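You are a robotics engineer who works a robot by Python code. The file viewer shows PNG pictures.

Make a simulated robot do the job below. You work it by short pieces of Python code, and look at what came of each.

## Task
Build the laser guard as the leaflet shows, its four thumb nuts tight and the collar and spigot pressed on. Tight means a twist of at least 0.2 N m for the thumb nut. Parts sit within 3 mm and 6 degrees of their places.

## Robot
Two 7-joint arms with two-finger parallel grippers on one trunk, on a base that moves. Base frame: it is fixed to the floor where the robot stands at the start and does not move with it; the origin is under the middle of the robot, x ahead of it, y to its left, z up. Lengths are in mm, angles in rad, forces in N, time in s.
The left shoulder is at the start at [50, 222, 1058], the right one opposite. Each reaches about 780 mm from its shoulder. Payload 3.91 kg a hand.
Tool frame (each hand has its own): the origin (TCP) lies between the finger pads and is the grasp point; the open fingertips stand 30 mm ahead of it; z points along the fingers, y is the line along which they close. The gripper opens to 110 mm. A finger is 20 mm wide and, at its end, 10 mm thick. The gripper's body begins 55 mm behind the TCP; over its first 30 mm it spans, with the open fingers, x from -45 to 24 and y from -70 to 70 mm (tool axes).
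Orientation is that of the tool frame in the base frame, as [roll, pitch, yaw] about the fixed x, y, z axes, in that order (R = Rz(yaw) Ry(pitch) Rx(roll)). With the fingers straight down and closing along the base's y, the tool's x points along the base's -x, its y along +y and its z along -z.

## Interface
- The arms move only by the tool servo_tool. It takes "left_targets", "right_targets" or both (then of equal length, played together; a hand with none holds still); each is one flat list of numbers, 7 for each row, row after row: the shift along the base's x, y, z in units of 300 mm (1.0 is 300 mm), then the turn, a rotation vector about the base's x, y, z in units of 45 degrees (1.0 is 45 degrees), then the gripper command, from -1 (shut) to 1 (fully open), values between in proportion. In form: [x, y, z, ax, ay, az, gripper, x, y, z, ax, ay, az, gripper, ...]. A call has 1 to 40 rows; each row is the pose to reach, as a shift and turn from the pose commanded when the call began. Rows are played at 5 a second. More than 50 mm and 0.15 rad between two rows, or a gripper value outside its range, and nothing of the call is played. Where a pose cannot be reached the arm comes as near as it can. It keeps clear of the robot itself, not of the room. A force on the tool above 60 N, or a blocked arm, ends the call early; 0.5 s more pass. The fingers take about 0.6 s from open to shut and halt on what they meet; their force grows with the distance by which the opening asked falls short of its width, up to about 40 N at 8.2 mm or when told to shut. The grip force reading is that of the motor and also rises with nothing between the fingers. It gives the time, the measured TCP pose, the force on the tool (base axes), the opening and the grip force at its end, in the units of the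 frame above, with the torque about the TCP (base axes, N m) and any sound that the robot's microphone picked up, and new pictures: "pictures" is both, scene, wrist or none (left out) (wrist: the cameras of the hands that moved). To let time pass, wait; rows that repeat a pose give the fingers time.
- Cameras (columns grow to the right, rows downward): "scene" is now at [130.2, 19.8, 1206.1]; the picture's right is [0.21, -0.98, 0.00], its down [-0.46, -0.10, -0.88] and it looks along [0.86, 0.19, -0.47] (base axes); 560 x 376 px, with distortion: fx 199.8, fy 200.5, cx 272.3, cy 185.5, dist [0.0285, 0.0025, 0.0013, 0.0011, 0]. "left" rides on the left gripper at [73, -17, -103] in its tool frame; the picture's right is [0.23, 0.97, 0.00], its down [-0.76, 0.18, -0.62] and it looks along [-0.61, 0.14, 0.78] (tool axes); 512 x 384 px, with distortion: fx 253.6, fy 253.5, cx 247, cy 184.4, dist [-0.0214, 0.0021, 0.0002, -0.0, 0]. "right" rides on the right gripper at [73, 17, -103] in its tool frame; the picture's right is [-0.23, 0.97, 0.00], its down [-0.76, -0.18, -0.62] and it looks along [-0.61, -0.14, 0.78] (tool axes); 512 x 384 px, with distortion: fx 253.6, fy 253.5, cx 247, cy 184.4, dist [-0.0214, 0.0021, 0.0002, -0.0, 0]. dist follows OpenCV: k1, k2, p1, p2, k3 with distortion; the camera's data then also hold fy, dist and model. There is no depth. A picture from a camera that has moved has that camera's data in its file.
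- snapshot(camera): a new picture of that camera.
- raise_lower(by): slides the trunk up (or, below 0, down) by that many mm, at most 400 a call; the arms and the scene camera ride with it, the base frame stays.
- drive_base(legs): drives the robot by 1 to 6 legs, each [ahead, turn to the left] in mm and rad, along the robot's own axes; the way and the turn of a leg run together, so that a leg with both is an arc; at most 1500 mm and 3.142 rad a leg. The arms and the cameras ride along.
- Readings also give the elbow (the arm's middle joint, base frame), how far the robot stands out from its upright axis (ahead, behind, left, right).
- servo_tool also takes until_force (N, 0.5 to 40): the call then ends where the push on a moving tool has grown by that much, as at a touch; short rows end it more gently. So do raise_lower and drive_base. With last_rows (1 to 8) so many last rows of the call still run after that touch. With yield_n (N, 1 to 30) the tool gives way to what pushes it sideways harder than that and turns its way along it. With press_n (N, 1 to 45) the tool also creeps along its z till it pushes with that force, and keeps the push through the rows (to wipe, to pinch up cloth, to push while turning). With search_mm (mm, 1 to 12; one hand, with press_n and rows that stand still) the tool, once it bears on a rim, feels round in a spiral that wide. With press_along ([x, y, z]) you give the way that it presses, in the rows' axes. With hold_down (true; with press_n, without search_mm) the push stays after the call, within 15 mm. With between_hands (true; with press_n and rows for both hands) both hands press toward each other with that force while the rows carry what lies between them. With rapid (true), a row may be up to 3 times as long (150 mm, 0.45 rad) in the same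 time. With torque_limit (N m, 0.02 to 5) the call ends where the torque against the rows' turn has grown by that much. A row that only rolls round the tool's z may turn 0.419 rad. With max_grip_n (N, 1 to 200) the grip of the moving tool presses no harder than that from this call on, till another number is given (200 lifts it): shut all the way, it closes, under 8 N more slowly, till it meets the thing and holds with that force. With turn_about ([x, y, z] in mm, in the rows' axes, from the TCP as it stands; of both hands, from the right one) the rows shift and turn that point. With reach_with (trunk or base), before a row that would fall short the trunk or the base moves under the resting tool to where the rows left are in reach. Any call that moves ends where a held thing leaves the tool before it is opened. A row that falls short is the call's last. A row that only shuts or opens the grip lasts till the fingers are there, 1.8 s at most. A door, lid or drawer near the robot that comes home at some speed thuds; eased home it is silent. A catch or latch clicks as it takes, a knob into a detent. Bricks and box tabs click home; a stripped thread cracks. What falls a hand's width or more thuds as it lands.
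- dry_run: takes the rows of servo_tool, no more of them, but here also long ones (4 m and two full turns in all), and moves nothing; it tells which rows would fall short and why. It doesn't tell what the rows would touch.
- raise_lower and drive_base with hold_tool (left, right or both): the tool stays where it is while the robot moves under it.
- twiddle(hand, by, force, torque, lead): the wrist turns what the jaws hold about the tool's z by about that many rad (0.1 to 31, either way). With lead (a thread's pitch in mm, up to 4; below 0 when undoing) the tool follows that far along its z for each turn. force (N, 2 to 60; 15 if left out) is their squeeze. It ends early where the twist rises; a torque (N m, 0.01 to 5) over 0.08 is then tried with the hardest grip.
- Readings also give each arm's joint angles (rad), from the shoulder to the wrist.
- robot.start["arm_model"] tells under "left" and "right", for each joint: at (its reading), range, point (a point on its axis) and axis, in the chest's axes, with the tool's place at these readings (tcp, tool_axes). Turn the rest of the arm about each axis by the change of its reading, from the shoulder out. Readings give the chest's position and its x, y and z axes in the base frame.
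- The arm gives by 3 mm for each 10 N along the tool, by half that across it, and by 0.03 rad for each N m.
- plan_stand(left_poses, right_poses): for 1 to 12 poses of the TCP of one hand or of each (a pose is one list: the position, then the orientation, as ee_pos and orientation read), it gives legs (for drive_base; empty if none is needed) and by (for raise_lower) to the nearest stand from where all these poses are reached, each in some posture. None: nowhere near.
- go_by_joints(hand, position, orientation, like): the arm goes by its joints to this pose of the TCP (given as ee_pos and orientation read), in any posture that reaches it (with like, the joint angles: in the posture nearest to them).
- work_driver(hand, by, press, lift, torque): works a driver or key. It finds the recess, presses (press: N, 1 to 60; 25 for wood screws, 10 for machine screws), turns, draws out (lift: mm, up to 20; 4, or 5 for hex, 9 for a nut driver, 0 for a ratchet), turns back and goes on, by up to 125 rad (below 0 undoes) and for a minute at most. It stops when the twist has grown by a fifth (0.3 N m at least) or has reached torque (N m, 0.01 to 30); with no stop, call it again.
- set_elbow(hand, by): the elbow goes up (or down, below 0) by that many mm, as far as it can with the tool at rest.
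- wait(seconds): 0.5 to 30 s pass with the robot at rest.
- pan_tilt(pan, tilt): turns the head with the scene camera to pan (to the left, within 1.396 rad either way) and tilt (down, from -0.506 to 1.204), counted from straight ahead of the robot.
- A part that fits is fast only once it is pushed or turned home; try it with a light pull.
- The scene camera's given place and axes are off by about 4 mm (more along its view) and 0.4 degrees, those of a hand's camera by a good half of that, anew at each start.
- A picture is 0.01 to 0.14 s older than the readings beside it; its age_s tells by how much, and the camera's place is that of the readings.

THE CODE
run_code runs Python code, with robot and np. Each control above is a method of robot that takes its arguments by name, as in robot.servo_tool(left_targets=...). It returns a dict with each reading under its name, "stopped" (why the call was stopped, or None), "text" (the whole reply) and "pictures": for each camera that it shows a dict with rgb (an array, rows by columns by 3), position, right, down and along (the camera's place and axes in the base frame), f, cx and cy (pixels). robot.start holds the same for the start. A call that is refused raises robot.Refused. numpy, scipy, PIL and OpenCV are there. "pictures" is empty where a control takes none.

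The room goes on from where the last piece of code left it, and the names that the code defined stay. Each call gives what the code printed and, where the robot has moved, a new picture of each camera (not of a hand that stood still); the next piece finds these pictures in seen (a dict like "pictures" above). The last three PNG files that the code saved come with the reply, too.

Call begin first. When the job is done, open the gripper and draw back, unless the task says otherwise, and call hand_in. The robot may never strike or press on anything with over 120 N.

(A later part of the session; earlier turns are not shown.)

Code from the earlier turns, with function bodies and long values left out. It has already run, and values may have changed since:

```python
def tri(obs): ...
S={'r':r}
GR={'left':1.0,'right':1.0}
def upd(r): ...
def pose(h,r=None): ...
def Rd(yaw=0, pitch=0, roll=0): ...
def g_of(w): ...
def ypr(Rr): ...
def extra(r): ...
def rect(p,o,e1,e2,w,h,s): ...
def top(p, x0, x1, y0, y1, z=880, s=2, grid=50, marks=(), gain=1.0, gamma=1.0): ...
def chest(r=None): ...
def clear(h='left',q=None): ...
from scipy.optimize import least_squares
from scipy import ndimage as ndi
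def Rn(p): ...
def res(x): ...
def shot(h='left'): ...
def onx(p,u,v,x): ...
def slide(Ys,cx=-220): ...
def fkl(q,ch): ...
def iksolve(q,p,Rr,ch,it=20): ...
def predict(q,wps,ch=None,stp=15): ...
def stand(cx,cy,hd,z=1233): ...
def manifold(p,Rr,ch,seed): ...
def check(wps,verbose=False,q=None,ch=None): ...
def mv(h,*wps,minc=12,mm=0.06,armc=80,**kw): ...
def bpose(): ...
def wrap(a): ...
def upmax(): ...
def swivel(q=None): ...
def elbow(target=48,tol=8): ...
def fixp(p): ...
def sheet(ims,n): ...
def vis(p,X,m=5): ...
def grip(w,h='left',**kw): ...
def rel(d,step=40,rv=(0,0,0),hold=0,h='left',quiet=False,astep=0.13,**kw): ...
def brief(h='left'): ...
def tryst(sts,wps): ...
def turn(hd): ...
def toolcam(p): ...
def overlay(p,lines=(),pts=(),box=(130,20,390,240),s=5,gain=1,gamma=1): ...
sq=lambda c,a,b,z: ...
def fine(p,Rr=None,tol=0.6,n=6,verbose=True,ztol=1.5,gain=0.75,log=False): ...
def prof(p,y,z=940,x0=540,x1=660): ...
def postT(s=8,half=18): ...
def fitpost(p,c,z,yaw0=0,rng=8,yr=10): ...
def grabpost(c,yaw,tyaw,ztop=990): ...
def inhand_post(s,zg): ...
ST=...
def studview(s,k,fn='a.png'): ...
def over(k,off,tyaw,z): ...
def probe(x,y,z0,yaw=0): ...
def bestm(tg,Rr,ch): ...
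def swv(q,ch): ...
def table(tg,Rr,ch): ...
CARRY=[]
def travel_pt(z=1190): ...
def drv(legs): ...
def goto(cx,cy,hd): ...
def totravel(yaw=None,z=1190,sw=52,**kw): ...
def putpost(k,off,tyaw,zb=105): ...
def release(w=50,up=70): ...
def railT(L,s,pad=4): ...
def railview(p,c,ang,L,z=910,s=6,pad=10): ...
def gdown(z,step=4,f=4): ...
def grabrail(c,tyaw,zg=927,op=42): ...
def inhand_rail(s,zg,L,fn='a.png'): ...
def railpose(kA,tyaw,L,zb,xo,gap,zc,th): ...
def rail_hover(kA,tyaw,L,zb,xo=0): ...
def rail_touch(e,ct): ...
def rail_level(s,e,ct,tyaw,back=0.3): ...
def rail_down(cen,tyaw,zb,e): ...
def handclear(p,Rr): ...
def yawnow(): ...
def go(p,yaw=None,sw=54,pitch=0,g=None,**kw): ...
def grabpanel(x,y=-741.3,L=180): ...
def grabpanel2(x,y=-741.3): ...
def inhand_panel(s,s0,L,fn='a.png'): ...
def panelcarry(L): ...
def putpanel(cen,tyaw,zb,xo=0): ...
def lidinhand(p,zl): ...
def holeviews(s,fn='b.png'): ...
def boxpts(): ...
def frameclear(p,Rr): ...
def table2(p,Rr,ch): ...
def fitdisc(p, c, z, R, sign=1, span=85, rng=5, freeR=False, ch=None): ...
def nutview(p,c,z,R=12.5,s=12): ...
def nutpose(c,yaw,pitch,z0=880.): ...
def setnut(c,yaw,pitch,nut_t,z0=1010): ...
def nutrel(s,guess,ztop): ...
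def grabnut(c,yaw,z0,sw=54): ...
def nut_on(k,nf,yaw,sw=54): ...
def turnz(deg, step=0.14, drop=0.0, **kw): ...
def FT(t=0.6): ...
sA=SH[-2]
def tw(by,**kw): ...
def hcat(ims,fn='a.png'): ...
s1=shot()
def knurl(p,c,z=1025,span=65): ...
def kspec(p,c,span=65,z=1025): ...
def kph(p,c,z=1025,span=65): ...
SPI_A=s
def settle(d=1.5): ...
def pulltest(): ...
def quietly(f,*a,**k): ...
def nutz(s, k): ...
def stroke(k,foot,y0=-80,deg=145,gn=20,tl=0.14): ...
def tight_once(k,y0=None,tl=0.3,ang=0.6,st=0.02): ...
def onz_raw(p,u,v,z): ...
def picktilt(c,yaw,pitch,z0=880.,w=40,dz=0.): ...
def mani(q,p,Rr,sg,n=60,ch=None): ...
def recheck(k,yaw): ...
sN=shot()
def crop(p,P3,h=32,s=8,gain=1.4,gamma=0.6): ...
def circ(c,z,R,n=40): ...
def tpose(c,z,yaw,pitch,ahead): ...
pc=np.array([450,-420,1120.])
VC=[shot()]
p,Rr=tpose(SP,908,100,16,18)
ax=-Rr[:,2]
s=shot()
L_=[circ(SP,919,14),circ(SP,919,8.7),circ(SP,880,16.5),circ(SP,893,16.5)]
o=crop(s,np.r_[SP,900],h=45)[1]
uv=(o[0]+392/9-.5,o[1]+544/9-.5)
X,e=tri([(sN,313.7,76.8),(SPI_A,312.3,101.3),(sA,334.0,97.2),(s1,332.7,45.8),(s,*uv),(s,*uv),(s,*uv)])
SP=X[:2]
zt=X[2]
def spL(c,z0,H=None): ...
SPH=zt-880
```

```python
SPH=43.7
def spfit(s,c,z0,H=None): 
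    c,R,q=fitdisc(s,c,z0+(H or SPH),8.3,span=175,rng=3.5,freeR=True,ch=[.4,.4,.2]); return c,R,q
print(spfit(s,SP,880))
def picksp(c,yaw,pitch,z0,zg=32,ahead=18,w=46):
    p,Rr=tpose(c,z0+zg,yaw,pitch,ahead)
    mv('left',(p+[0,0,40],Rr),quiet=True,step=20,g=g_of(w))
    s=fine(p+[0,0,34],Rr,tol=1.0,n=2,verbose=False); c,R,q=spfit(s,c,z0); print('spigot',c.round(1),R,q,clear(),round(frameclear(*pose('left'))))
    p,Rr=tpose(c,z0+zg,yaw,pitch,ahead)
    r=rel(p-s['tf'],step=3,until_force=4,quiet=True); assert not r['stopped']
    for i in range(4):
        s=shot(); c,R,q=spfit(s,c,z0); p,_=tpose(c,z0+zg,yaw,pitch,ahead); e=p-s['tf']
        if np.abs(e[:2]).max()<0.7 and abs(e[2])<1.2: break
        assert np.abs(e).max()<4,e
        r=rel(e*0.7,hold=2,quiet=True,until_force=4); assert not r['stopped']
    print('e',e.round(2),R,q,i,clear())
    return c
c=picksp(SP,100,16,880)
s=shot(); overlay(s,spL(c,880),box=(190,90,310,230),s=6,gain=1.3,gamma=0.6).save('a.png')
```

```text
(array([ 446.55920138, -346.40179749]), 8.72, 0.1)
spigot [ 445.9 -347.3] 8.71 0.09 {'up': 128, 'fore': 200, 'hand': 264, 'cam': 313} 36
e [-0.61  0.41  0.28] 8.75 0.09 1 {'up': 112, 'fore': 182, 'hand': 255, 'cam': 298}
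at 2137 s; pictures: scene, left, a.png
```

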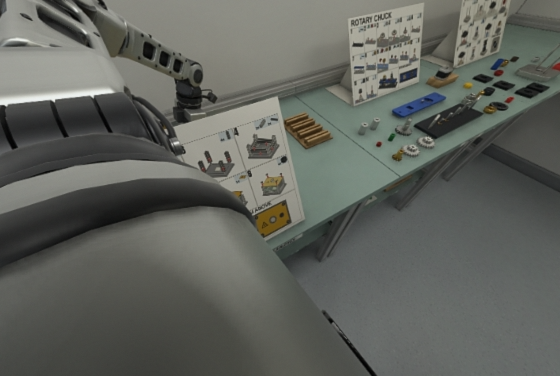

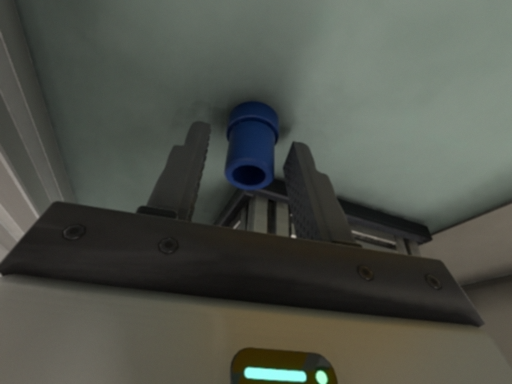

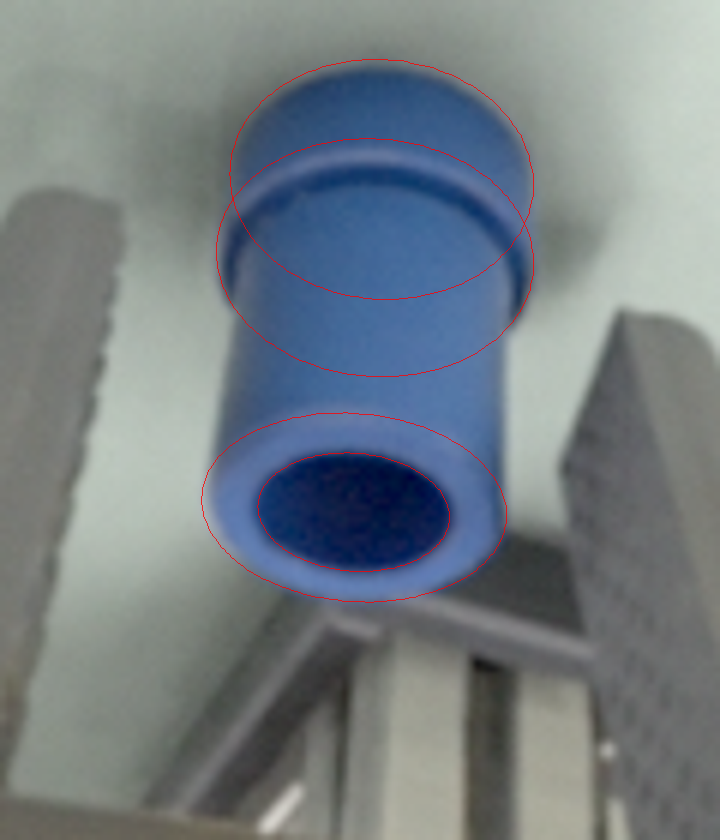

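```python
grip(0,max_grip_n=25)
s0=shot(); c,R,q=spfit(s0,c,880); sp_t=s0['Rf'].T@(np.r_[c,880]-s0['tf']); print('sp_t',sp_t.round(2),R,q)
rel([0,-3,30],step=8,hold=1,quiet=True); print('op',S['r']['left_opening'])
CARRY[:]=[(tuple(sp_t),18)]
p=pose('left')[0]
mv('left',(p+[3,-35,130],None),quiet=True,step=25); elbow(46,5)
mv('left',([440,-410,1150],None),quiet=True,step=25); elbow(50,5)
go([430,-420,1170],-110,pitch=16,sw=52); print(S['r']['left_joint angles'],swivel(),S['r']['left_opening'],clear())
```

```text
grip op 25.6 gf 23.7 F [-0.5 -0.5  0.4]  
sp_t [ 8.52 -0.09 49.  ] 8.77 0.1
op 25.6
[0.34, 2.213, -0.803, 1.386, 2.506, -1.25, -1.182] (np.float64(51.947574511684756), np.float64(166.46663234729394)) 25.6 {'up': 167, 'fore': 258, 'hand': 260, 'cam': 294}
at 2152 s; pictures: scene, left
```

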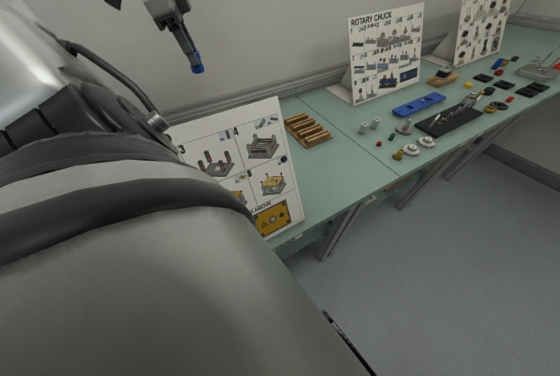

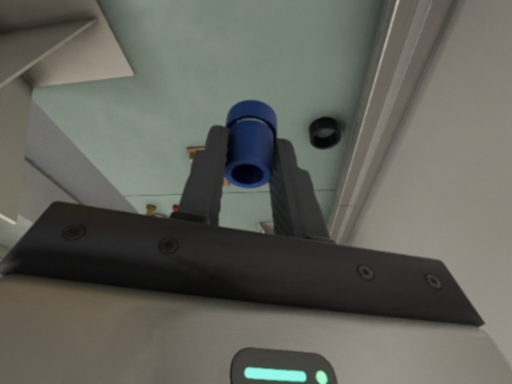

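```python
VC.append(shot())
goto(-252,-95,-69); print(pose('left')[0],ypr(pose('left')[1]),S['r']['left_joint angles'],swivel())
go([340,-110,1120],-105,pitch=16)
s=shot(); print([ (k,nutrel(s,ST[k],1025)[0].round(1)) for k in('FL','BL')]); print(S['r']['left_joint angles'],swivel(),S['r']['left_opening'])
b=setnut((340,-112),-105,16,sp_t); settle(); grip(46)
rel([2,10,55],step=12,quiet=True)
s=shot(); cS,R,q=spfit(s,b[:2],1010); print(cS,R,q)
```

```text
base [-245.2  -87.8    0. ] -68.66 chest z 1236.3 [-478.0, 5.0] [378.0, 293.0, 700.0, 528.0]
[ 435.41753302 -119.71057571 1168.7       ] [-96.76427146  15.9282267    0.32043545] [0.346, 2.211, -0.803, 1.386, 2.503, -1.251, -1.18] (np.float64(52.34922820160142), np.float64(166.45059131297333))
[('FL', array([266.1, -79. ])), ('BL', array([406.5, -78.7]))]
[0.641, 2.328, -1.038, 1.869, 2.365, -1.077, -1.134] (np.float64(55.504589303014235), np.float64(219.90673758348237)) 25.6
fine [ 342.6 -107.4 1066.4] [-104.96   15.99   -0.14] after 1
 p [ 342.3 -107.1 1060.1] ypr [-1.048e+02  1.600e+01 -1.000e-01] F [ 0.3 -0.9  0.5] T [ 0.02 -0.03 -0.01] op 25.6 | stopped in row 13 (left hand): the force on the tool changed by as much as was asked; the commanded pose now lies on the row's line, as far along as the tool got 
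nut foot [ 340.7 -112.8 1011.2]
settle [ 0.16 -0.62  2.4 ] [ 342.  -105.5 1060.7]
grip op 45.8 gf 0.0 F [-0.6  0.2  0.2]  
[ 339.88881694 -113.67408344] 8.86 0.1
at 2166 s; pictures: scene, right, left
```

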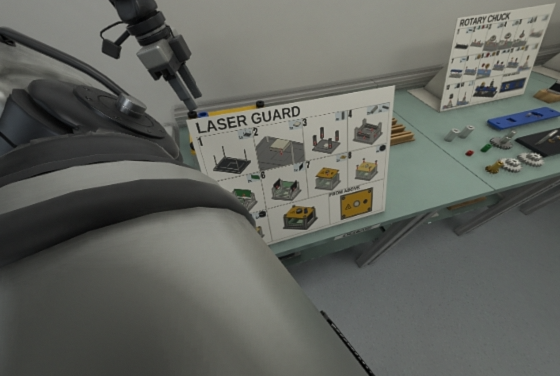

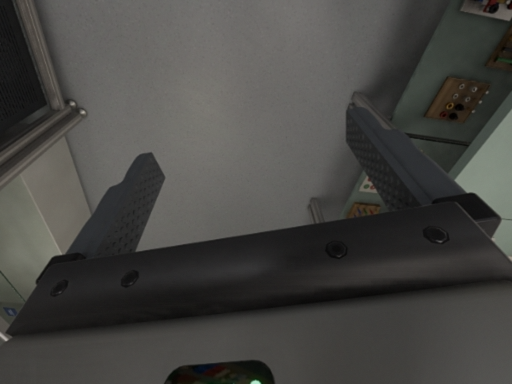

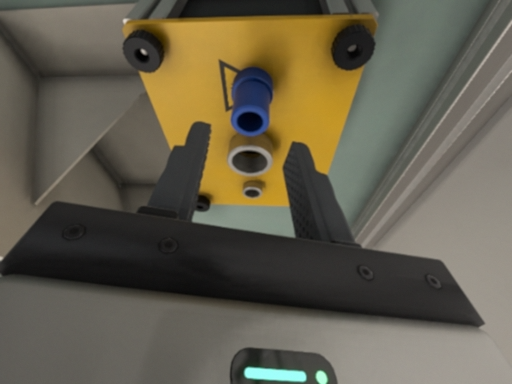

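```python
CARRY[:]=[]
go([340,-150,1115],-120); go([336,-235,1085],-150); VB=[shot()]
go([336,-225,1085],-90); VB.append(shot())
def bossfit(s,c,z,Ri): 
    return fitdisc(s,c,z,Ri,span=175,rng=2.5,freeR=True,ch=[0,0,1.])
for z in(1020,1022,1024): print(z,[tuple(np.round(np.r_[bossfit(v,(336.4,-246.2),z,8.5)],2)) for v in VB])
for z in(1029,1031,1033): print(z,[tuple(np.round(np.r_[bossfit(v,(336.3,-179.7),z,17)],2)) for v in VB])
hcat([top(v,316,356,-266,-226,z=1022,s=14,grid=5,marks=[(336.4,-246.2)]) for v in VB])
hcat([top(v,306,366,-210,-150,z=1031,s=10,grid=5,marks=[(336.3,-179.7)]) for v in VB],'b.png')
```

```text
1020 [(np.float64(335.5), np.float64(-250.0), np.float64(9.0), np.float64(0.04)), (np.float64(336.48), np.float64(-249.82), np.float64(8.88), np.float64(0.1))]
1022 [(np.float64(336.19), np.float64(-249.19), np.float64(8.89), np.float64(0.08)), (np.float64(336.25), np.float64(-248.63), np.float64(8.77), np.float64(0.09))]
1024 [(np.float64(336.87), np.float64(-248.39), np.float64(8.78), np.float64(0.02)), (np.float64(336.05), np.float64(-247.46), np.float64(8.66), np.float64(0.1))]
1029 [(np.float64(335.19), np.float64(-180.8), np.float64(17.47), np.float64(0.01)), (np.float64(336.73), np.float64(-180.84), np.float64(17.38), np.float64(0.1))]
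1031 [(np.float64(335.93), np.float64(-180.84), np.float64(17.24), np.float64(0.01)), (np.float64(336.51), np.float64(-180.45), np.float64(17.15), np.float64(0.1))]
1033 [(np.float64(336.67), np.float64(-180.86), np.float64(17.02), np.float64(0.02)), (np.float64(336.29), np.float64(-180.05), np.float64(16.94), np.float64(0.1))]
at 2172 s; pictures: scene, left, a.png, b.png
```

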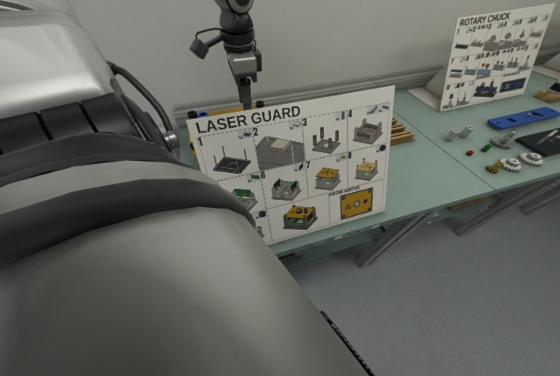

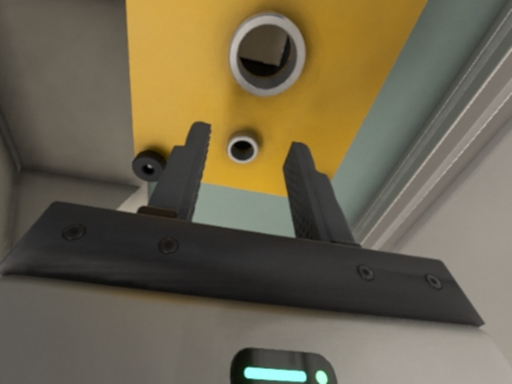

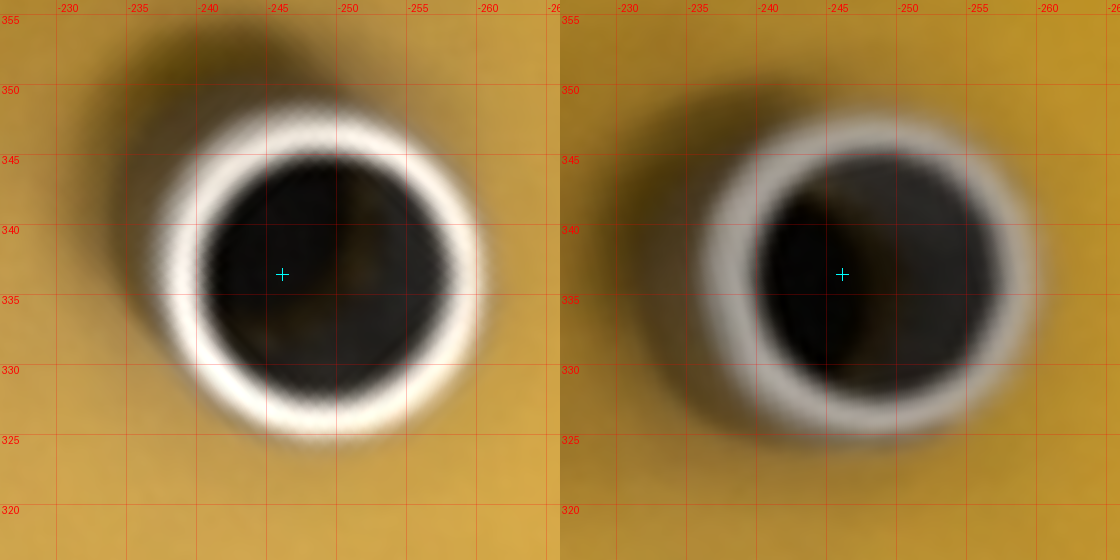

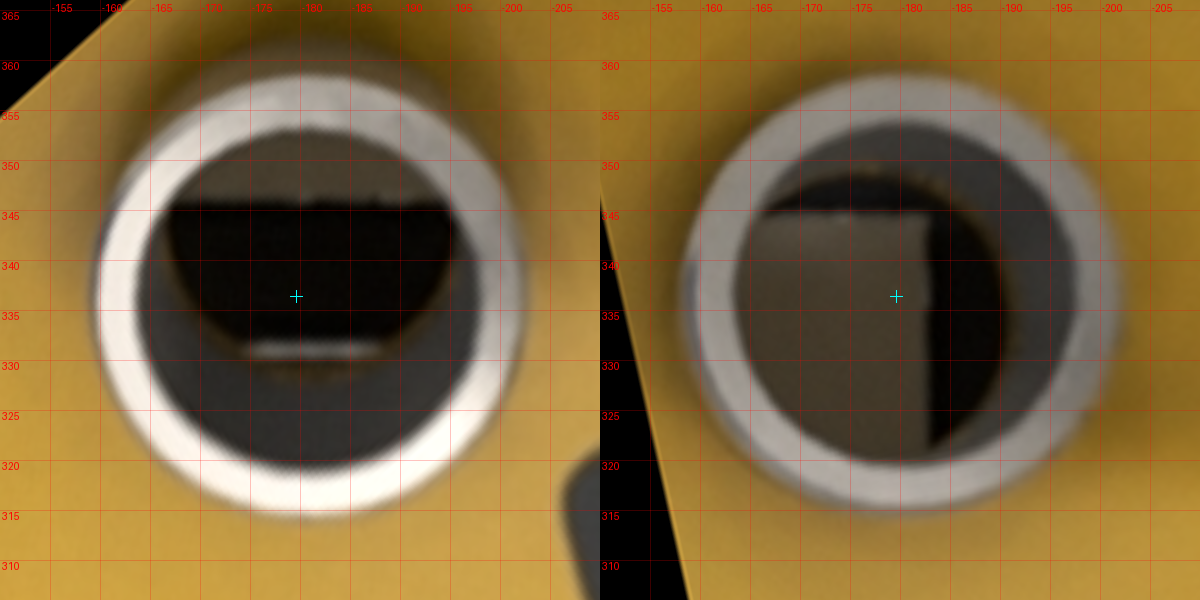

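```python
go([338,-180,1115],-100); go([cS[0],cS[1],1110],-100)
c=picksp(cS,-100,0,1010,zg=32,ahead=12.5,w=44)
grip(0,max_grip_n=200)
s0=shot(); zf=s0['tf'][2]-1010
rel([0,0,30],step=8,hold=1,quiet=True)
s=shot(); tc=toolcam(s); n,R,q=fitdisc(tc,(0,0),zf-SPH,8.7,span=175,rng=3,freeR=True,ch=[.4,.4,.2]); print('in hand',n.round(2),R,q,'foot z',round(zf,1),ypr(s0['Rf']).round(2))
spf=np.r_[n,zf]
L_=[circ(n,zf-SPH,13),circ(n,zf-SPH,8.7),circ(n,zf,15.5),circ(n,zf-11.5,15.5)]
overlay(tc,L_,box=(200,90,300,210),s=8,gain=1.3,gamma=0.6).save('a.png')
```

```text
spigot [ 339.8 -112.7] 8.95 0.1 {'up': 206, 'fore': 208, 'hand': 170, 'cam': 181} 98
e [ 0.16 -0.36  0.  ] 9.02 0.1 2 {'up': 203, 'fore': 189, 'hand': 169, 'cam': 176}
grip op 25.8 gf 39.7 F [0.4 0.2 1.1]  
in hand [-0.27 -0.01] 8.96 0.1 foot z 45.0 [-1.0022e+02 -3.0000e-02 -7.0000e-02]
at 2183 s; pictures: scene, left, a.png
```

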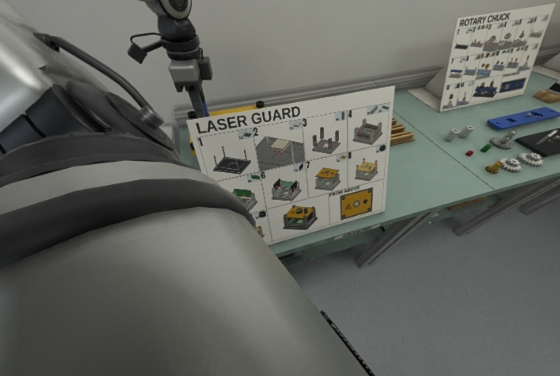

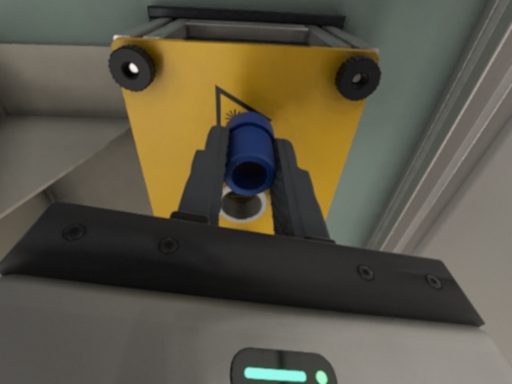

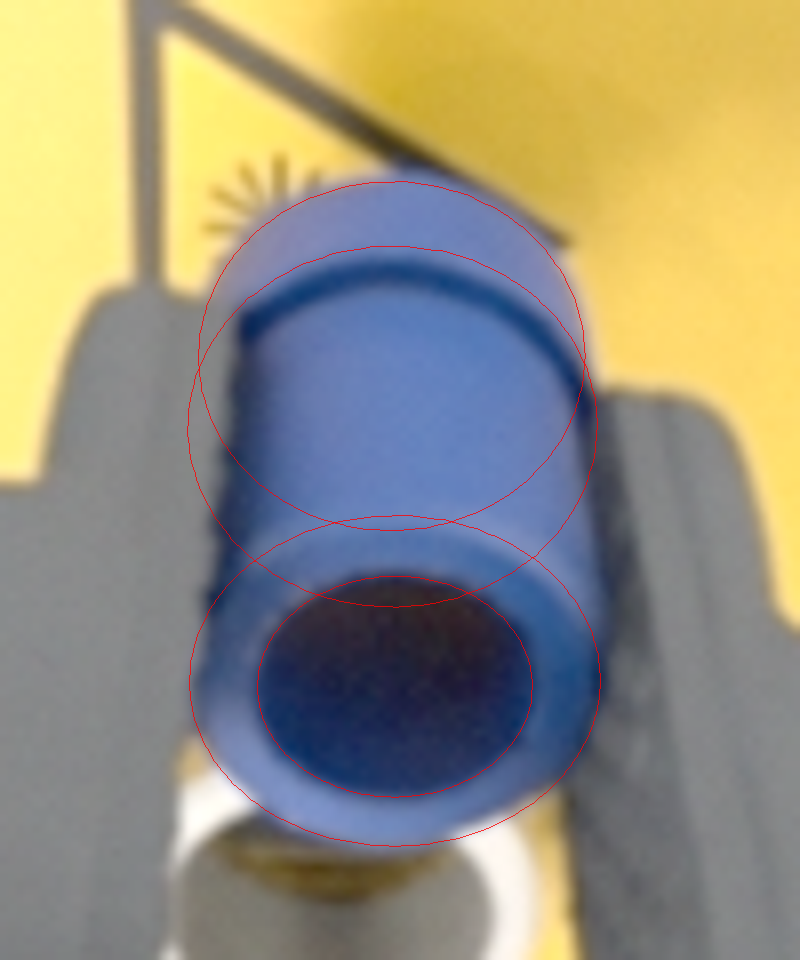

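```python
spf=np.array([0.,0.,45.]); CARRY[:]=[((0,0,45),16)]
rel([0,0,15],quiet=True)
SB=np.array([336.3,-248.5]); Rr=Rd(-100)
go(np.r_[SB,1095],-100)
s=fine(np.r_[SB,1080],Rr,tol=0.8,n=3)
cb=bossfit(s,(336.3,-180.4),1032,17); print('big',cb)
hcat([top(s,316,356,-268,-228,z=1022,s=14,grid=5,marks=[SB]),top(s,306,366,-210,-150,z=1032,s=9,grid=5,marks=[(336.3,-180.4)])])
s=fine(np.r_[SB,1070.5],Rr,tol=0.45,n=6,gain=0.65); print('big',bossfit(s,(336.3,-180.4),1032,17),round(handclear(*pose('left'))))
```

```text
fine [ 336.1 -248.3 1079.3] [-9.981e+01 -6.000e-02  1.000e-02] after 2
big (array([ 336.24318348, -181.78842615]), 16.1, 0.2)
fine [ 335.6 -248.6 1071.1] [-1.0024e+02 -1.0000e-02 -4.3000e-01] after 6
big (array([ 335.73281931, -180.15189326]), 17.13, 0.16) 82
at 2190 s; pictures: scene, left, a.png
```

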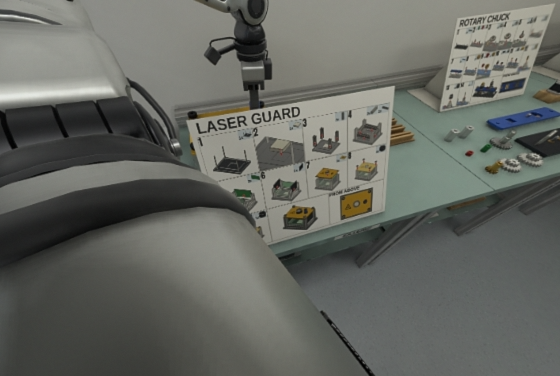

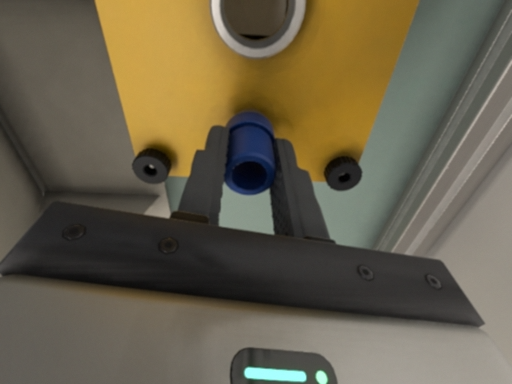

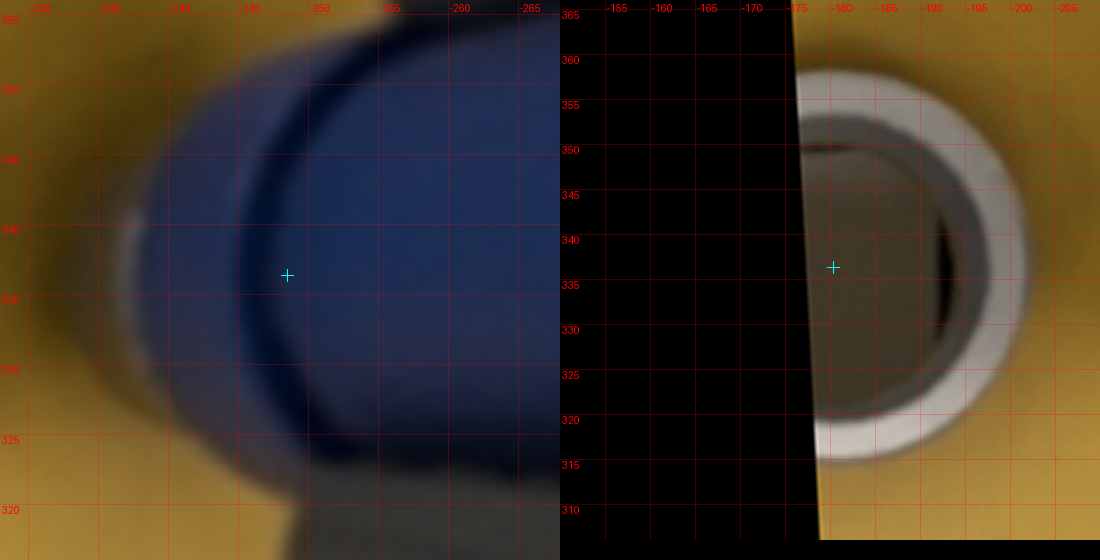

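```python
r=rel([0,0,-17],step=0.7,until_force=5)
s=shot(); print('foot',(s['tf']+s['Rf']@spf).round(2),FT())
```

```text
p [ 335.9 -247.  1054.1] ypr [-100.3   -0.     0. ] F [-2.4 -0.3  3.9] T [-0.09 -0.36 -0.07] op 25.8 |  heard: snap
foot [ 336.97 -248.04 1009.95] (array([-0.37, -2.48,  2.4 ]), array([-0.074, -0.082,  0.   ]), array([ 335.9, -247. , 1054.1]))
at 2196 s; pictures: scene, left
```

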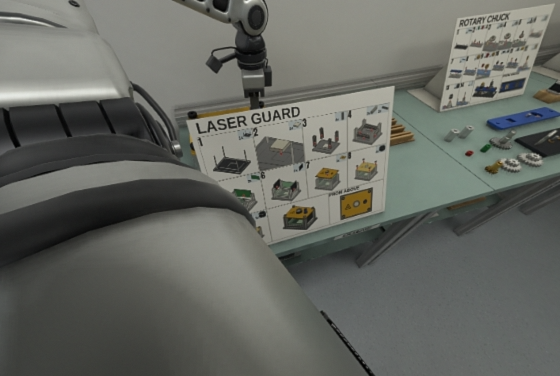

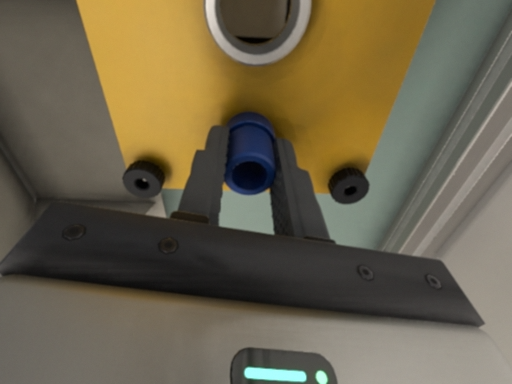

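```python
r=upd(robot.servo_tool(left_targets=[0,0,0,0,0,0,GR['left']]*8,press_n=20)); brief()
s=shot(); print('foot',(s['tf']+s['Rf']@spf).round(2),FT())
z0=pose('left')[0][2]
for i in range(14):
    f=FT(0.5)
    if f[0][2]<-2.5 or f[2][2]>z0+0.9: break
    r=rel([0,0,2.0 if f[0][2]>8 else 0.8],step=1,hold=2,quiet=True); print(f[0],f[2],extra(r))
print(FT())
```

```text
p [ 335.9 -247.  1054.1] ypr [-1.003e+02  1.000e-01  0.000e+00] F [-1.8  2.  20.4] T [ 0.09 -0.01 -0.01] op 25.8 |  
foot [ 336.97 -248.06 1009.96] (array([-0.21,  1.04, 19.2 ]), array([ 0.106, -0.043,  0.01 ]), array([ 335.9, -247. , 1054.1]))
[-1.35  1.53 19.3 ] [ 335.9 -247.  1054.1] 
[-1.52  0.15 15.3 ] [ 335.9 -247.  1054.1] 
[-1.9  -0.19 11.3 ] [ 335.9 -247.  1054.1] 
[-4.02 -0.34  8.6 ] [ 335.9 -247.  1054.1] 
[-0.59 -1.94  3.5 ] [ 335.9 -247.  1054.1] 
[-2.73 -1.94  3.8 ] [ 335.9 -247.  1054.1] 
[-2.12 -2.79  1.9 ] [ 335.9 -247.  1054.1] 
[-1.66 -3.01  0.7 ] [ 335.9 -247.  1054.1] 
[-0.47 -4.42 -1.7 ] [ 335.9 -247.  1054.1] 
(array([-1.04, -3.35, -4.4 ]), array([-0.15 , -0.049, -0.04 ]), array([ 335.9, -247. , 1054.1]))
at 2211 s; pictures: scene
```

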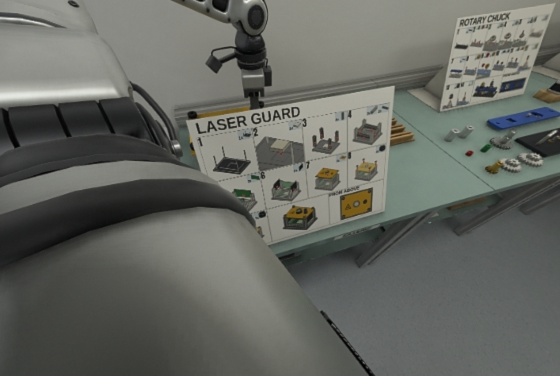

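```python
rel([0,0,-3],step=1,hold=2,quiet=True); print(FT())
release(46,60)
s=shot(); print(spfit(s,SB,1010))
print([v['position'].round() for v in VC])
ims=[]
for v in (VC[0],VC[2]):
    ims.append(top(v,480,580,-700,-600,z=905,s=7,grid=10,gain=1.5,gamma=0.55))
hcat(ims)
```

```text
(array([-1.24, -2.95,  2.1 ]), array([-0.06 , -0.294,  0.03 ]), array([ 335.9, -247. , 1054.1]))
grip op 45.7 gf 0.1 F [-0.4 -0.4 -1. ]  
(array([ 335.94709424, -248.35277892]), 8.98, 0.01)
[array([ 458., -345., 1221.]), array([ 386., -462., 1224.]), array([ 448., -320., 1248.])]
at 2215 s; pictures: scene, left, a.png
```

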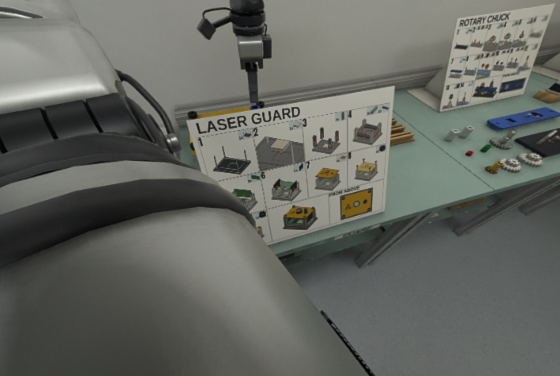

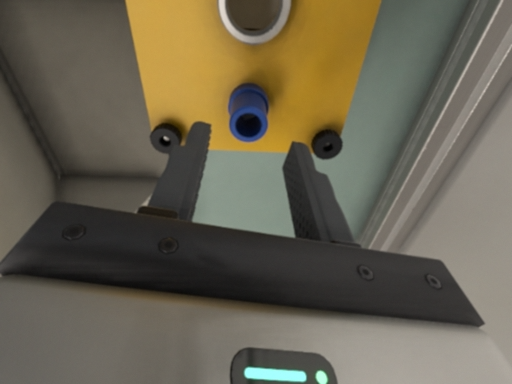

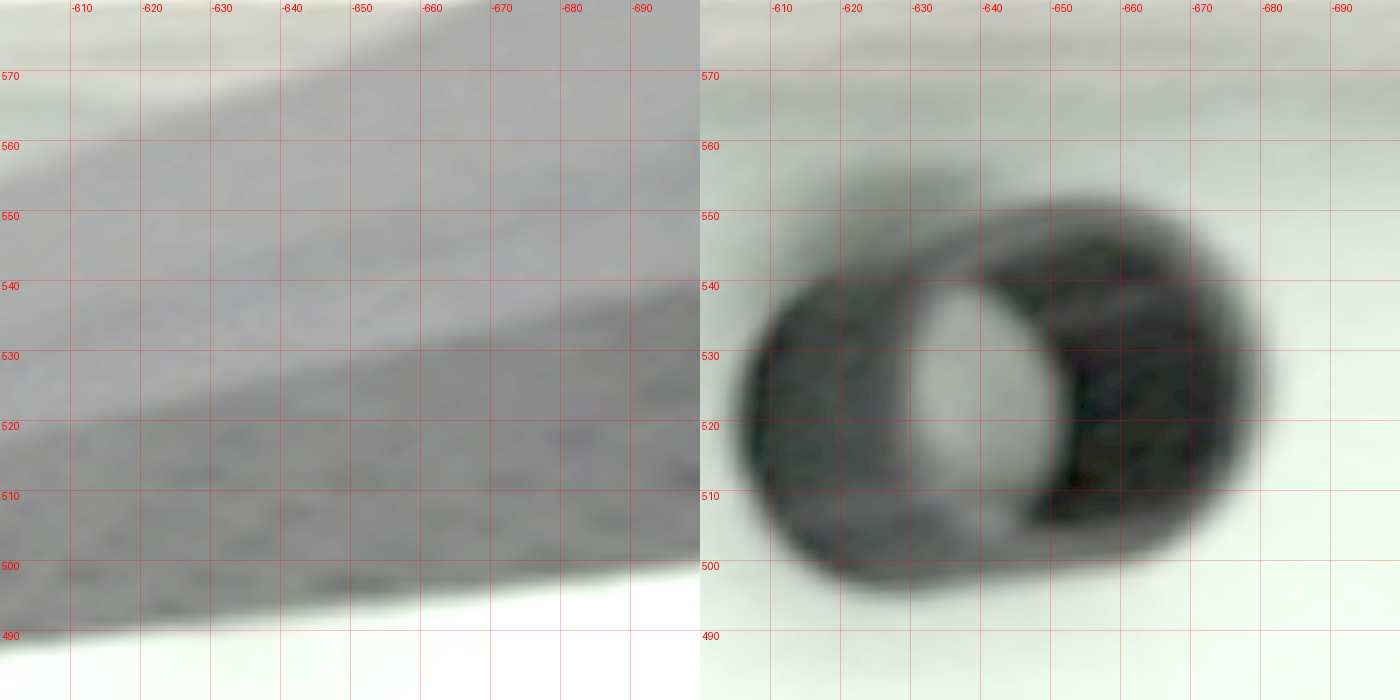

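```python
CO=np.array([525.,-653.])
for st in [(-226,-450,-88),(-226,-520,-88),(-226,-560,-88),(-226,-500,-78),(-226,-600,-80)]:
    print(st)
    for z in(913,1050,1190): table(np.r_[CO,z],Rd(-10),stand(*st))
```

```text
(-226, -450, -88)
[ 525. -653.  913.]  q7 
[ 525. -653. 1050.] 29:0.27/129 39:0.45/124 48:0.62/117 58:0.64/111 70:0.56/101 80:0.49/91 q7 0.5
[ 525. -653. 1190.] 31:0.25/147 42:0.41/144 47:0.39/142 58:0.34/137 70:0.29/131 79:0.24/126 q7 0.4
(-226, -520, -88)
[ 525. -653.  913.] 30:0.35/100 39:0.53/92 50:0.56/82 59:0.30/73 68:0.18/63 80:0.13/50 q7 0.3
[ 525. -653. 1050.] 27:0.26/143 40:0.50/133 49:0.63/126 61:0.66/115 69:0.60/106 79:0.51/94 q7 0.4
[ 525. -653. 1190.] 31:0.25/162 42:0.43/156 47:0.45/153 58:0.39/146 69:0.33/138 80:0.25/130 q7 0.4
(-226, -560, -88)
[ 525. -653.  913.] 29:0.36/116 40:0.57/105 49:0.52/96 58:0.40/84 69:0.33/71 79:0.31/59 q7 0.2
[ 525. -653. 1050.] 30:0.32/154 39:0.48/146 48:0.57/137 60:0.59/123 69:0.60/112 78:0.52/100 q7 0.4
[ 525. -653. 1190.] 30:0.24/175 41:0.40/169 48:0.42/164 59:0.40/156 69:0.33/147 80:0.26/137 q7 0.3
(-226, -500, -78)
[ 525. -653.  913.]  q7 
[ 525. -653. 1050.]  q7 
[ 525. -653. 1190.] 31:0.25/150 41:0.42/146 51:0.40/141 61:0.35/136 69:0.31/132 80:0.25/126 q7 0.4
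(-226, -600, -80)
[ 525. -653.  913.] 30:0.38/120 40:0.57/110 49:0.75/98 60:0.40/85 68:0.22/74 79:0.13/60 q7 0.3
[ 525. -653. 1050.] 30:0.32/157 39:0.48/149 47:0.61/140 60:0.66/126 70:0.60/113 80:0.51/99 q7 0.4
[ 525. -653. 1190.] 29:0.22/178 40:0.40/172 51:0.45/164 62:0.39/156 68:0.35/150 79:0.27/140 q7 0.3
at 2215 s; pictures: none, as the robot has not moved
```

```python
for st in [(-232,-620,-86),(-232,-660,-86)]:
    for z in(913,1050,1190): table(np.r_[CO,z],Rd(-10),stand(*st))
go([400,-230,1190],-60,sw=50)
turn(-88)
c,hd=bpose(); tp=np.r_[c+150*np.array([np.cos(hd),np.sin(hd)])+700*np.array([-np.sin(hd),np.cos(hd)]),1200]; print(tp)
go(tp,-20,sw=50); print(S['r']['left_joint angles'],swivel())
goto(-236,-380,-88); print(pose('left')[0],clear())
```

```text
[ 525. -653.  913.] 30:0.38/137 39:0.53/126 50:0.43/113 61:0.38/98 70:0.36/87 80:0.37/75 q7 0.1
[ 525. -653. 1050.] 28:0.28/176 42:0.52/161 51:0.54/150 60:0.55/138 70:0.56/124 79:0.51/111 q7 0.2
[ 525. -653. 1190.] 30:0.23/198 40:0.39/191 51:0.42/182 61:0.38/173 68:0.34/167 79:0.27/156 q7 0.2
[ 525. -653.  913.] 30:0.36/156 39:0.41/144 50:0.38/130 59:0.38/117 69:0.40/104 79:0.43/93 q7 0.0
[ 525. -653. 1050.] 28:0.28/194 37:0.44/183 51:0.49/165 60:0.49/151 70:0.49/136 80:0.50/121 q7 0.2
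[ 525. -653. 1190.] 30:0.24/218 41:0.36/209 52:0.39/199 59:0.39/191 70:0.32/180 79:0.26/171 q7 0.1
base [-246.1  -91.9    0. ] -87.73 chest z 1235.6 [-477.0, 5.0] [415.0, 293.0, 609.0, 529.0]
[ 459.24812271 -214.09977861 1200.        ]
[0.401, 2.262, -0.969, 1.15, 2.327, -1.482, 0.26] (np.float64(49.30480935490069), np.float64(135.81100165355022))
base [-232.1 -379.2    0. ] -87.68 chest z 1233.9 [-476.0, 6.0] [378.0, 293.0, 748.0, 528.0]
[ 471.31588774 -498.48368475 1197.3       ] {'up': 175, 'fore': 260, 'hand': 305, 'cam': 273}
at 2223 s; pictures: scene, right, left
```

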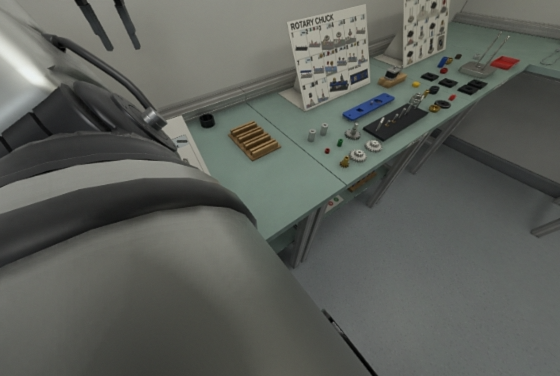

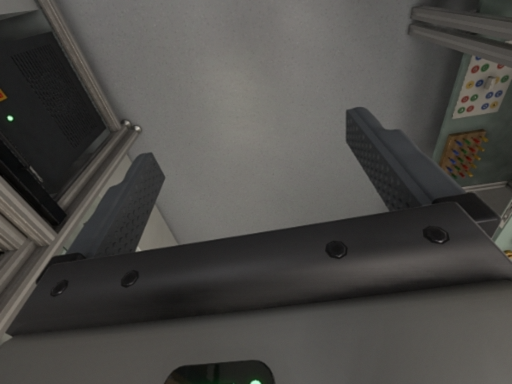

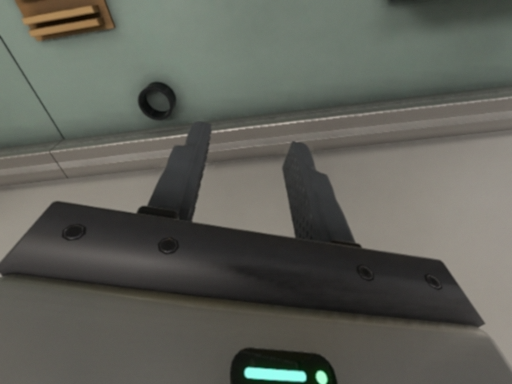

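```python
VC.append(shot())
goto(-230,-625,-87); print(pose('left')[0],clear())
GR['left']=g_of(76)
go([505,-660,1080],-5,sw=44); VC.append(shot())
print(S['r']['left_joint angles'],swivel(),clear(),check([(np.r_[CO,960],Rd(-5)),(np.r_[CO,912],Rd(-5))]))
s=VC[-1]
hcat([top(v,480,570,-700,-610,z=906,s=8,grid=10,gain=1.5,gamma=0.55) for v in VC[-2:]])
```

```text
base [-230.5 -623.7    0. ] -87.05 chest z 1233.9 [-476.0, 6.0] [378.0, 293.0, 748.0, 529.0]
[ 473.47149396 -738.78009205 1198.5       ] {'up': 209, 'fore': 270, 'hand': 380, 'cam': 349}
[0.606, 2.155, -1.417, 1.143, 2.347, -1.21, 0.309] (np.float64(42.00102439062877), np.float64(141.18357737287172)) {'up': 183, 'fore': 228, 'hand': 365, 'cam': 305} {'margin': 0.28, 'joint': 5, 'err': np.float64(0.2), 'up': 150, 'fore': 184, 'q': [0.81, 1.77, -1.94, 0.86, 2.58, -0.94, 0.13], 'elb': [285.0, -610.0, 1257.0]}
at 2228 s; pictures: scene, right, left, a.png
```

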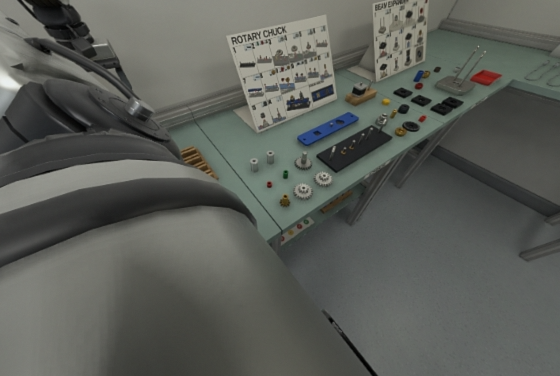

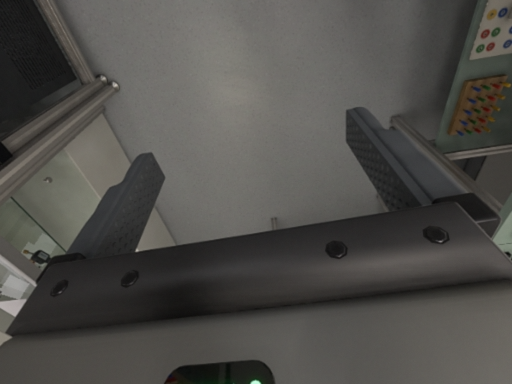

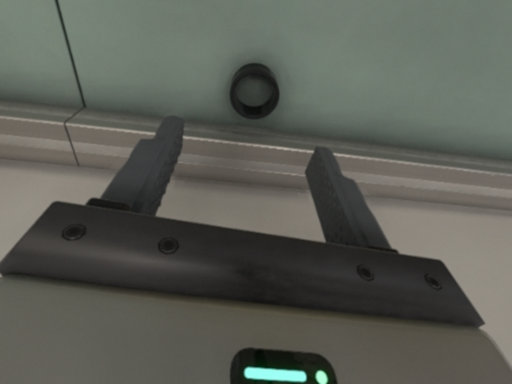

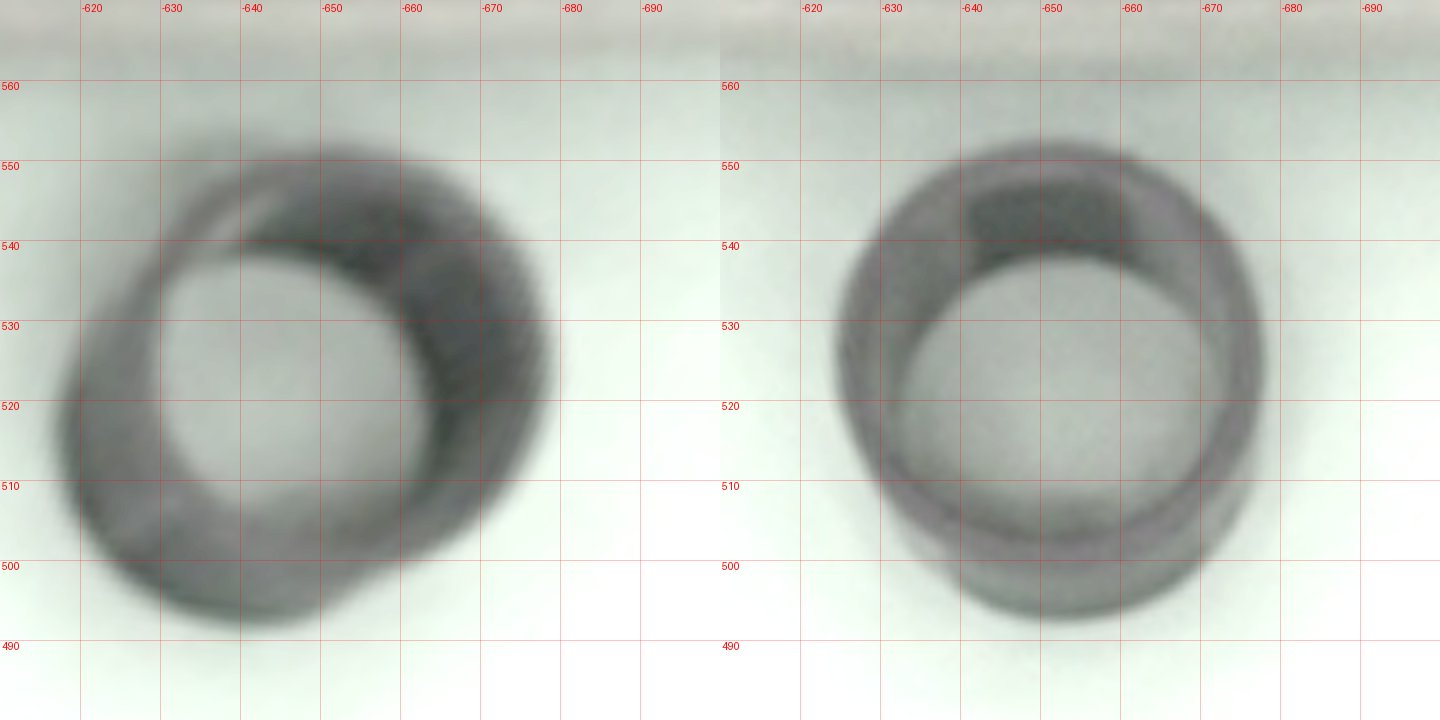

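```python
CH=26.
def cofit(s,c,z0,span=80,free=True): return fitdisc(s,c,z0+CH,26.6,span=span,rng=3,freeR=free,ch=[.2,.6,.2])
c,R,q=cofit(VC[-1],(525.5,-651.3),880); print(c,R,q)
Rr=Rd(-3)
go(np.r_[c[0]-4,c[1],985],-3,sw=42); print(S['r']['left_joint angles'],swivel(),clear())
s=fine(np.r_[c,950],Rr,tol=1.0,n=2); c,R,q=cofit(s,c,880); print(c,R,q, cofit(s,c,880,free=False))
VC.append(s)
L_=lambda c,z0:[circ(c,z0+CH,26.6),circ(c,z0+CH,22.4),circ(c,z0,26.6),circ(c,z0,22.4)]
o=crop(s,np.r_[c,893],h=60)[1]; overlay(s,L_(c,880),box=(o[0],o[1],o[0]+120,o[1]+120),s=7,gain=1.4,gamma=0.55).save('a.png')
print(check([(np.r_[c,916],Rr)]))
```

```text
[ 525.47597056 -651.2919974 ] 26.95 0.1
[0.737, 1.963, -1.677, 1.023, 2.393, -1.052, 0.276] (np.float64(36.82154722017532), np.float64(125.03531063580665)) {'up': 159, 'fore': 196, 'hand': 374, 'cam': 318}
fine [ 526.  -650.6  951.4] [-3.07  0.05 -0.2 ] after 1
[ 525.13590759 -650.16734137] 27.59 0.12 (array([ 526.18555094, -649.57950743]), 26.6, 0.26)
{'margin': 0.3, 'joint': 5, 'err': np.float64(0.0), 'up': 149, 'fore': 182, 'q': [0.84, 1.78, -1.95, 0.86, 2.56, -0.95, 0.17], 'elb': [284.0, -607.0, 1259.0]}
at 2230 s; pictures: scene, left, a.png
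```

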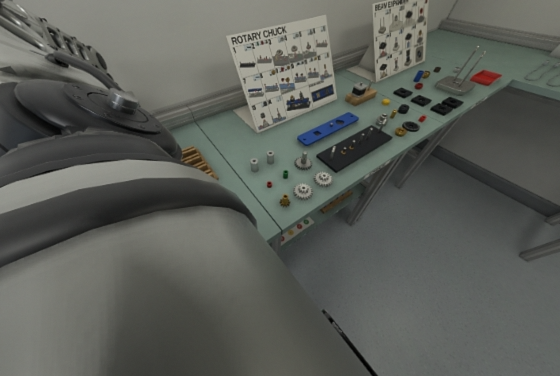

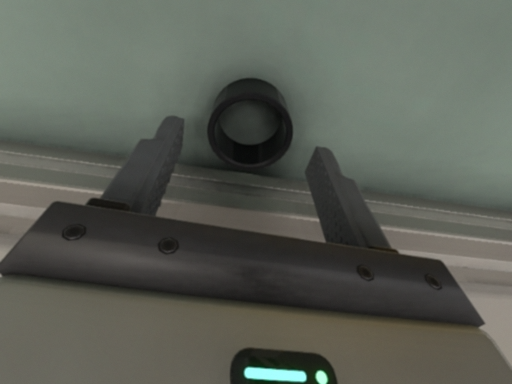

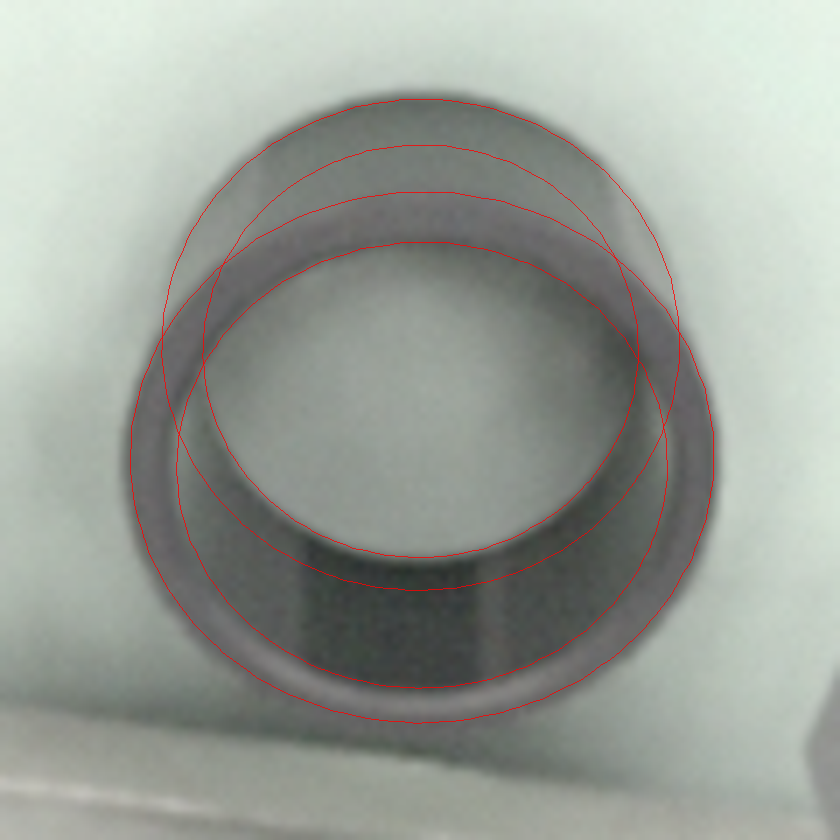

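```python
CH=27.5
def cofit(s,c,z0,span=80,free=True): return fitdisc(s,c,z0+CH,27,span=span,rng=3,freeR=free,ch=[.2,.6,.2])
c,R,q=cofit(s,c,880); print(c,R,q)
r=rel(np.r_[c,917]-s['tf'],step=3,until_force=4,quiet=True); assert not r['stopped']
def botfit(s,c,z0):
    # near edge of the foot, seen against the ground
    p=dict(s); p=s; H=27
    cam=s['position']; fake=dict(s)
    c=np.array(c,float)
    for it in range(2):
        Hh=35;s_=8; im=ndi.gaussian_filter(rect(s,[c[0]-Hh,c[1]-Hh,z0],[1,0,0],[0,1,0],2*Hh,2*Hh,s_).astype(float)@np.array([.3,.6,.1]),2.5)
        d=cam[:2]-c; a0=np.arctan2(d[1],d[0]); pts=[]
        for a in a0+np.radians(np.linspace(-50,50,35)):
            rr=np.arange(24,30,0.1); v=ndi.map_coordinates(im,[(Hh+rr*np.sin(a))*s_-.5,(Hh+rr*np.cos(a))*s_-.5],order=1)
            pts.append(c+rr[np.gradient(v).argmax()]*np.array([np.cos(a),np.sin(a)]))
        so=least_squares(lambda x:np.linalg.norm(np.array(pts)-x,axis=1)-27,c,loss='cauchy',f_scale=0.25); c=so.x
    return c,round(float(np.median(np.abs(so.fun))),2)
for i in range(4):
    s=shot(); cb,q=botfit(s,c,880); ct=cofit(s,c,880); e=np.r_[cb,917]-s['tf']; print(cb.round(1),q,ct,e.round(2))
    if np.abs(e[:2]).max()<0.7 and abs(e[2])<1.5: break
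    assert np.abs(e).max()<4
    rel(e*0.7,hold=2,quiet=True,until_force=4)
L_=lambda c,z0:[circ(c,z0+CH,27),circ(c,z0+CH,22.5),circ(c,z0,27),circ(c,z0,22.5)]
o=crop(s,np.r_[cb,893],h=70)[1]; overlay(s,L_(cb,880),box=(o[0],o[1],o[0]+140,o[1]+140),s=6,gain=1.4,gamma=0.55).save('a.png')
```

```text
[ 524.39654361 -650.32753439] 27.29 0.1
[ 524.5 -651.2] 0.01 (array([ 524.95478727, -651.16694814]), 26.9, 0.12) [-0.64 -1.61  1.45]
[ 525.5 -650.3] 0.0 (array([ 526.11456771, -650.18463086]), 27.0, 0.12) [ 0.18 -0.73 -0.  ]
[ 525.  -650.8] 0.01 (array([ 525.62362015, -650.6208742 ]), 27.08, 0.11) [-0.01  0.55 -0.27]
at 2234 s; pictures: scene, left, a.png
```

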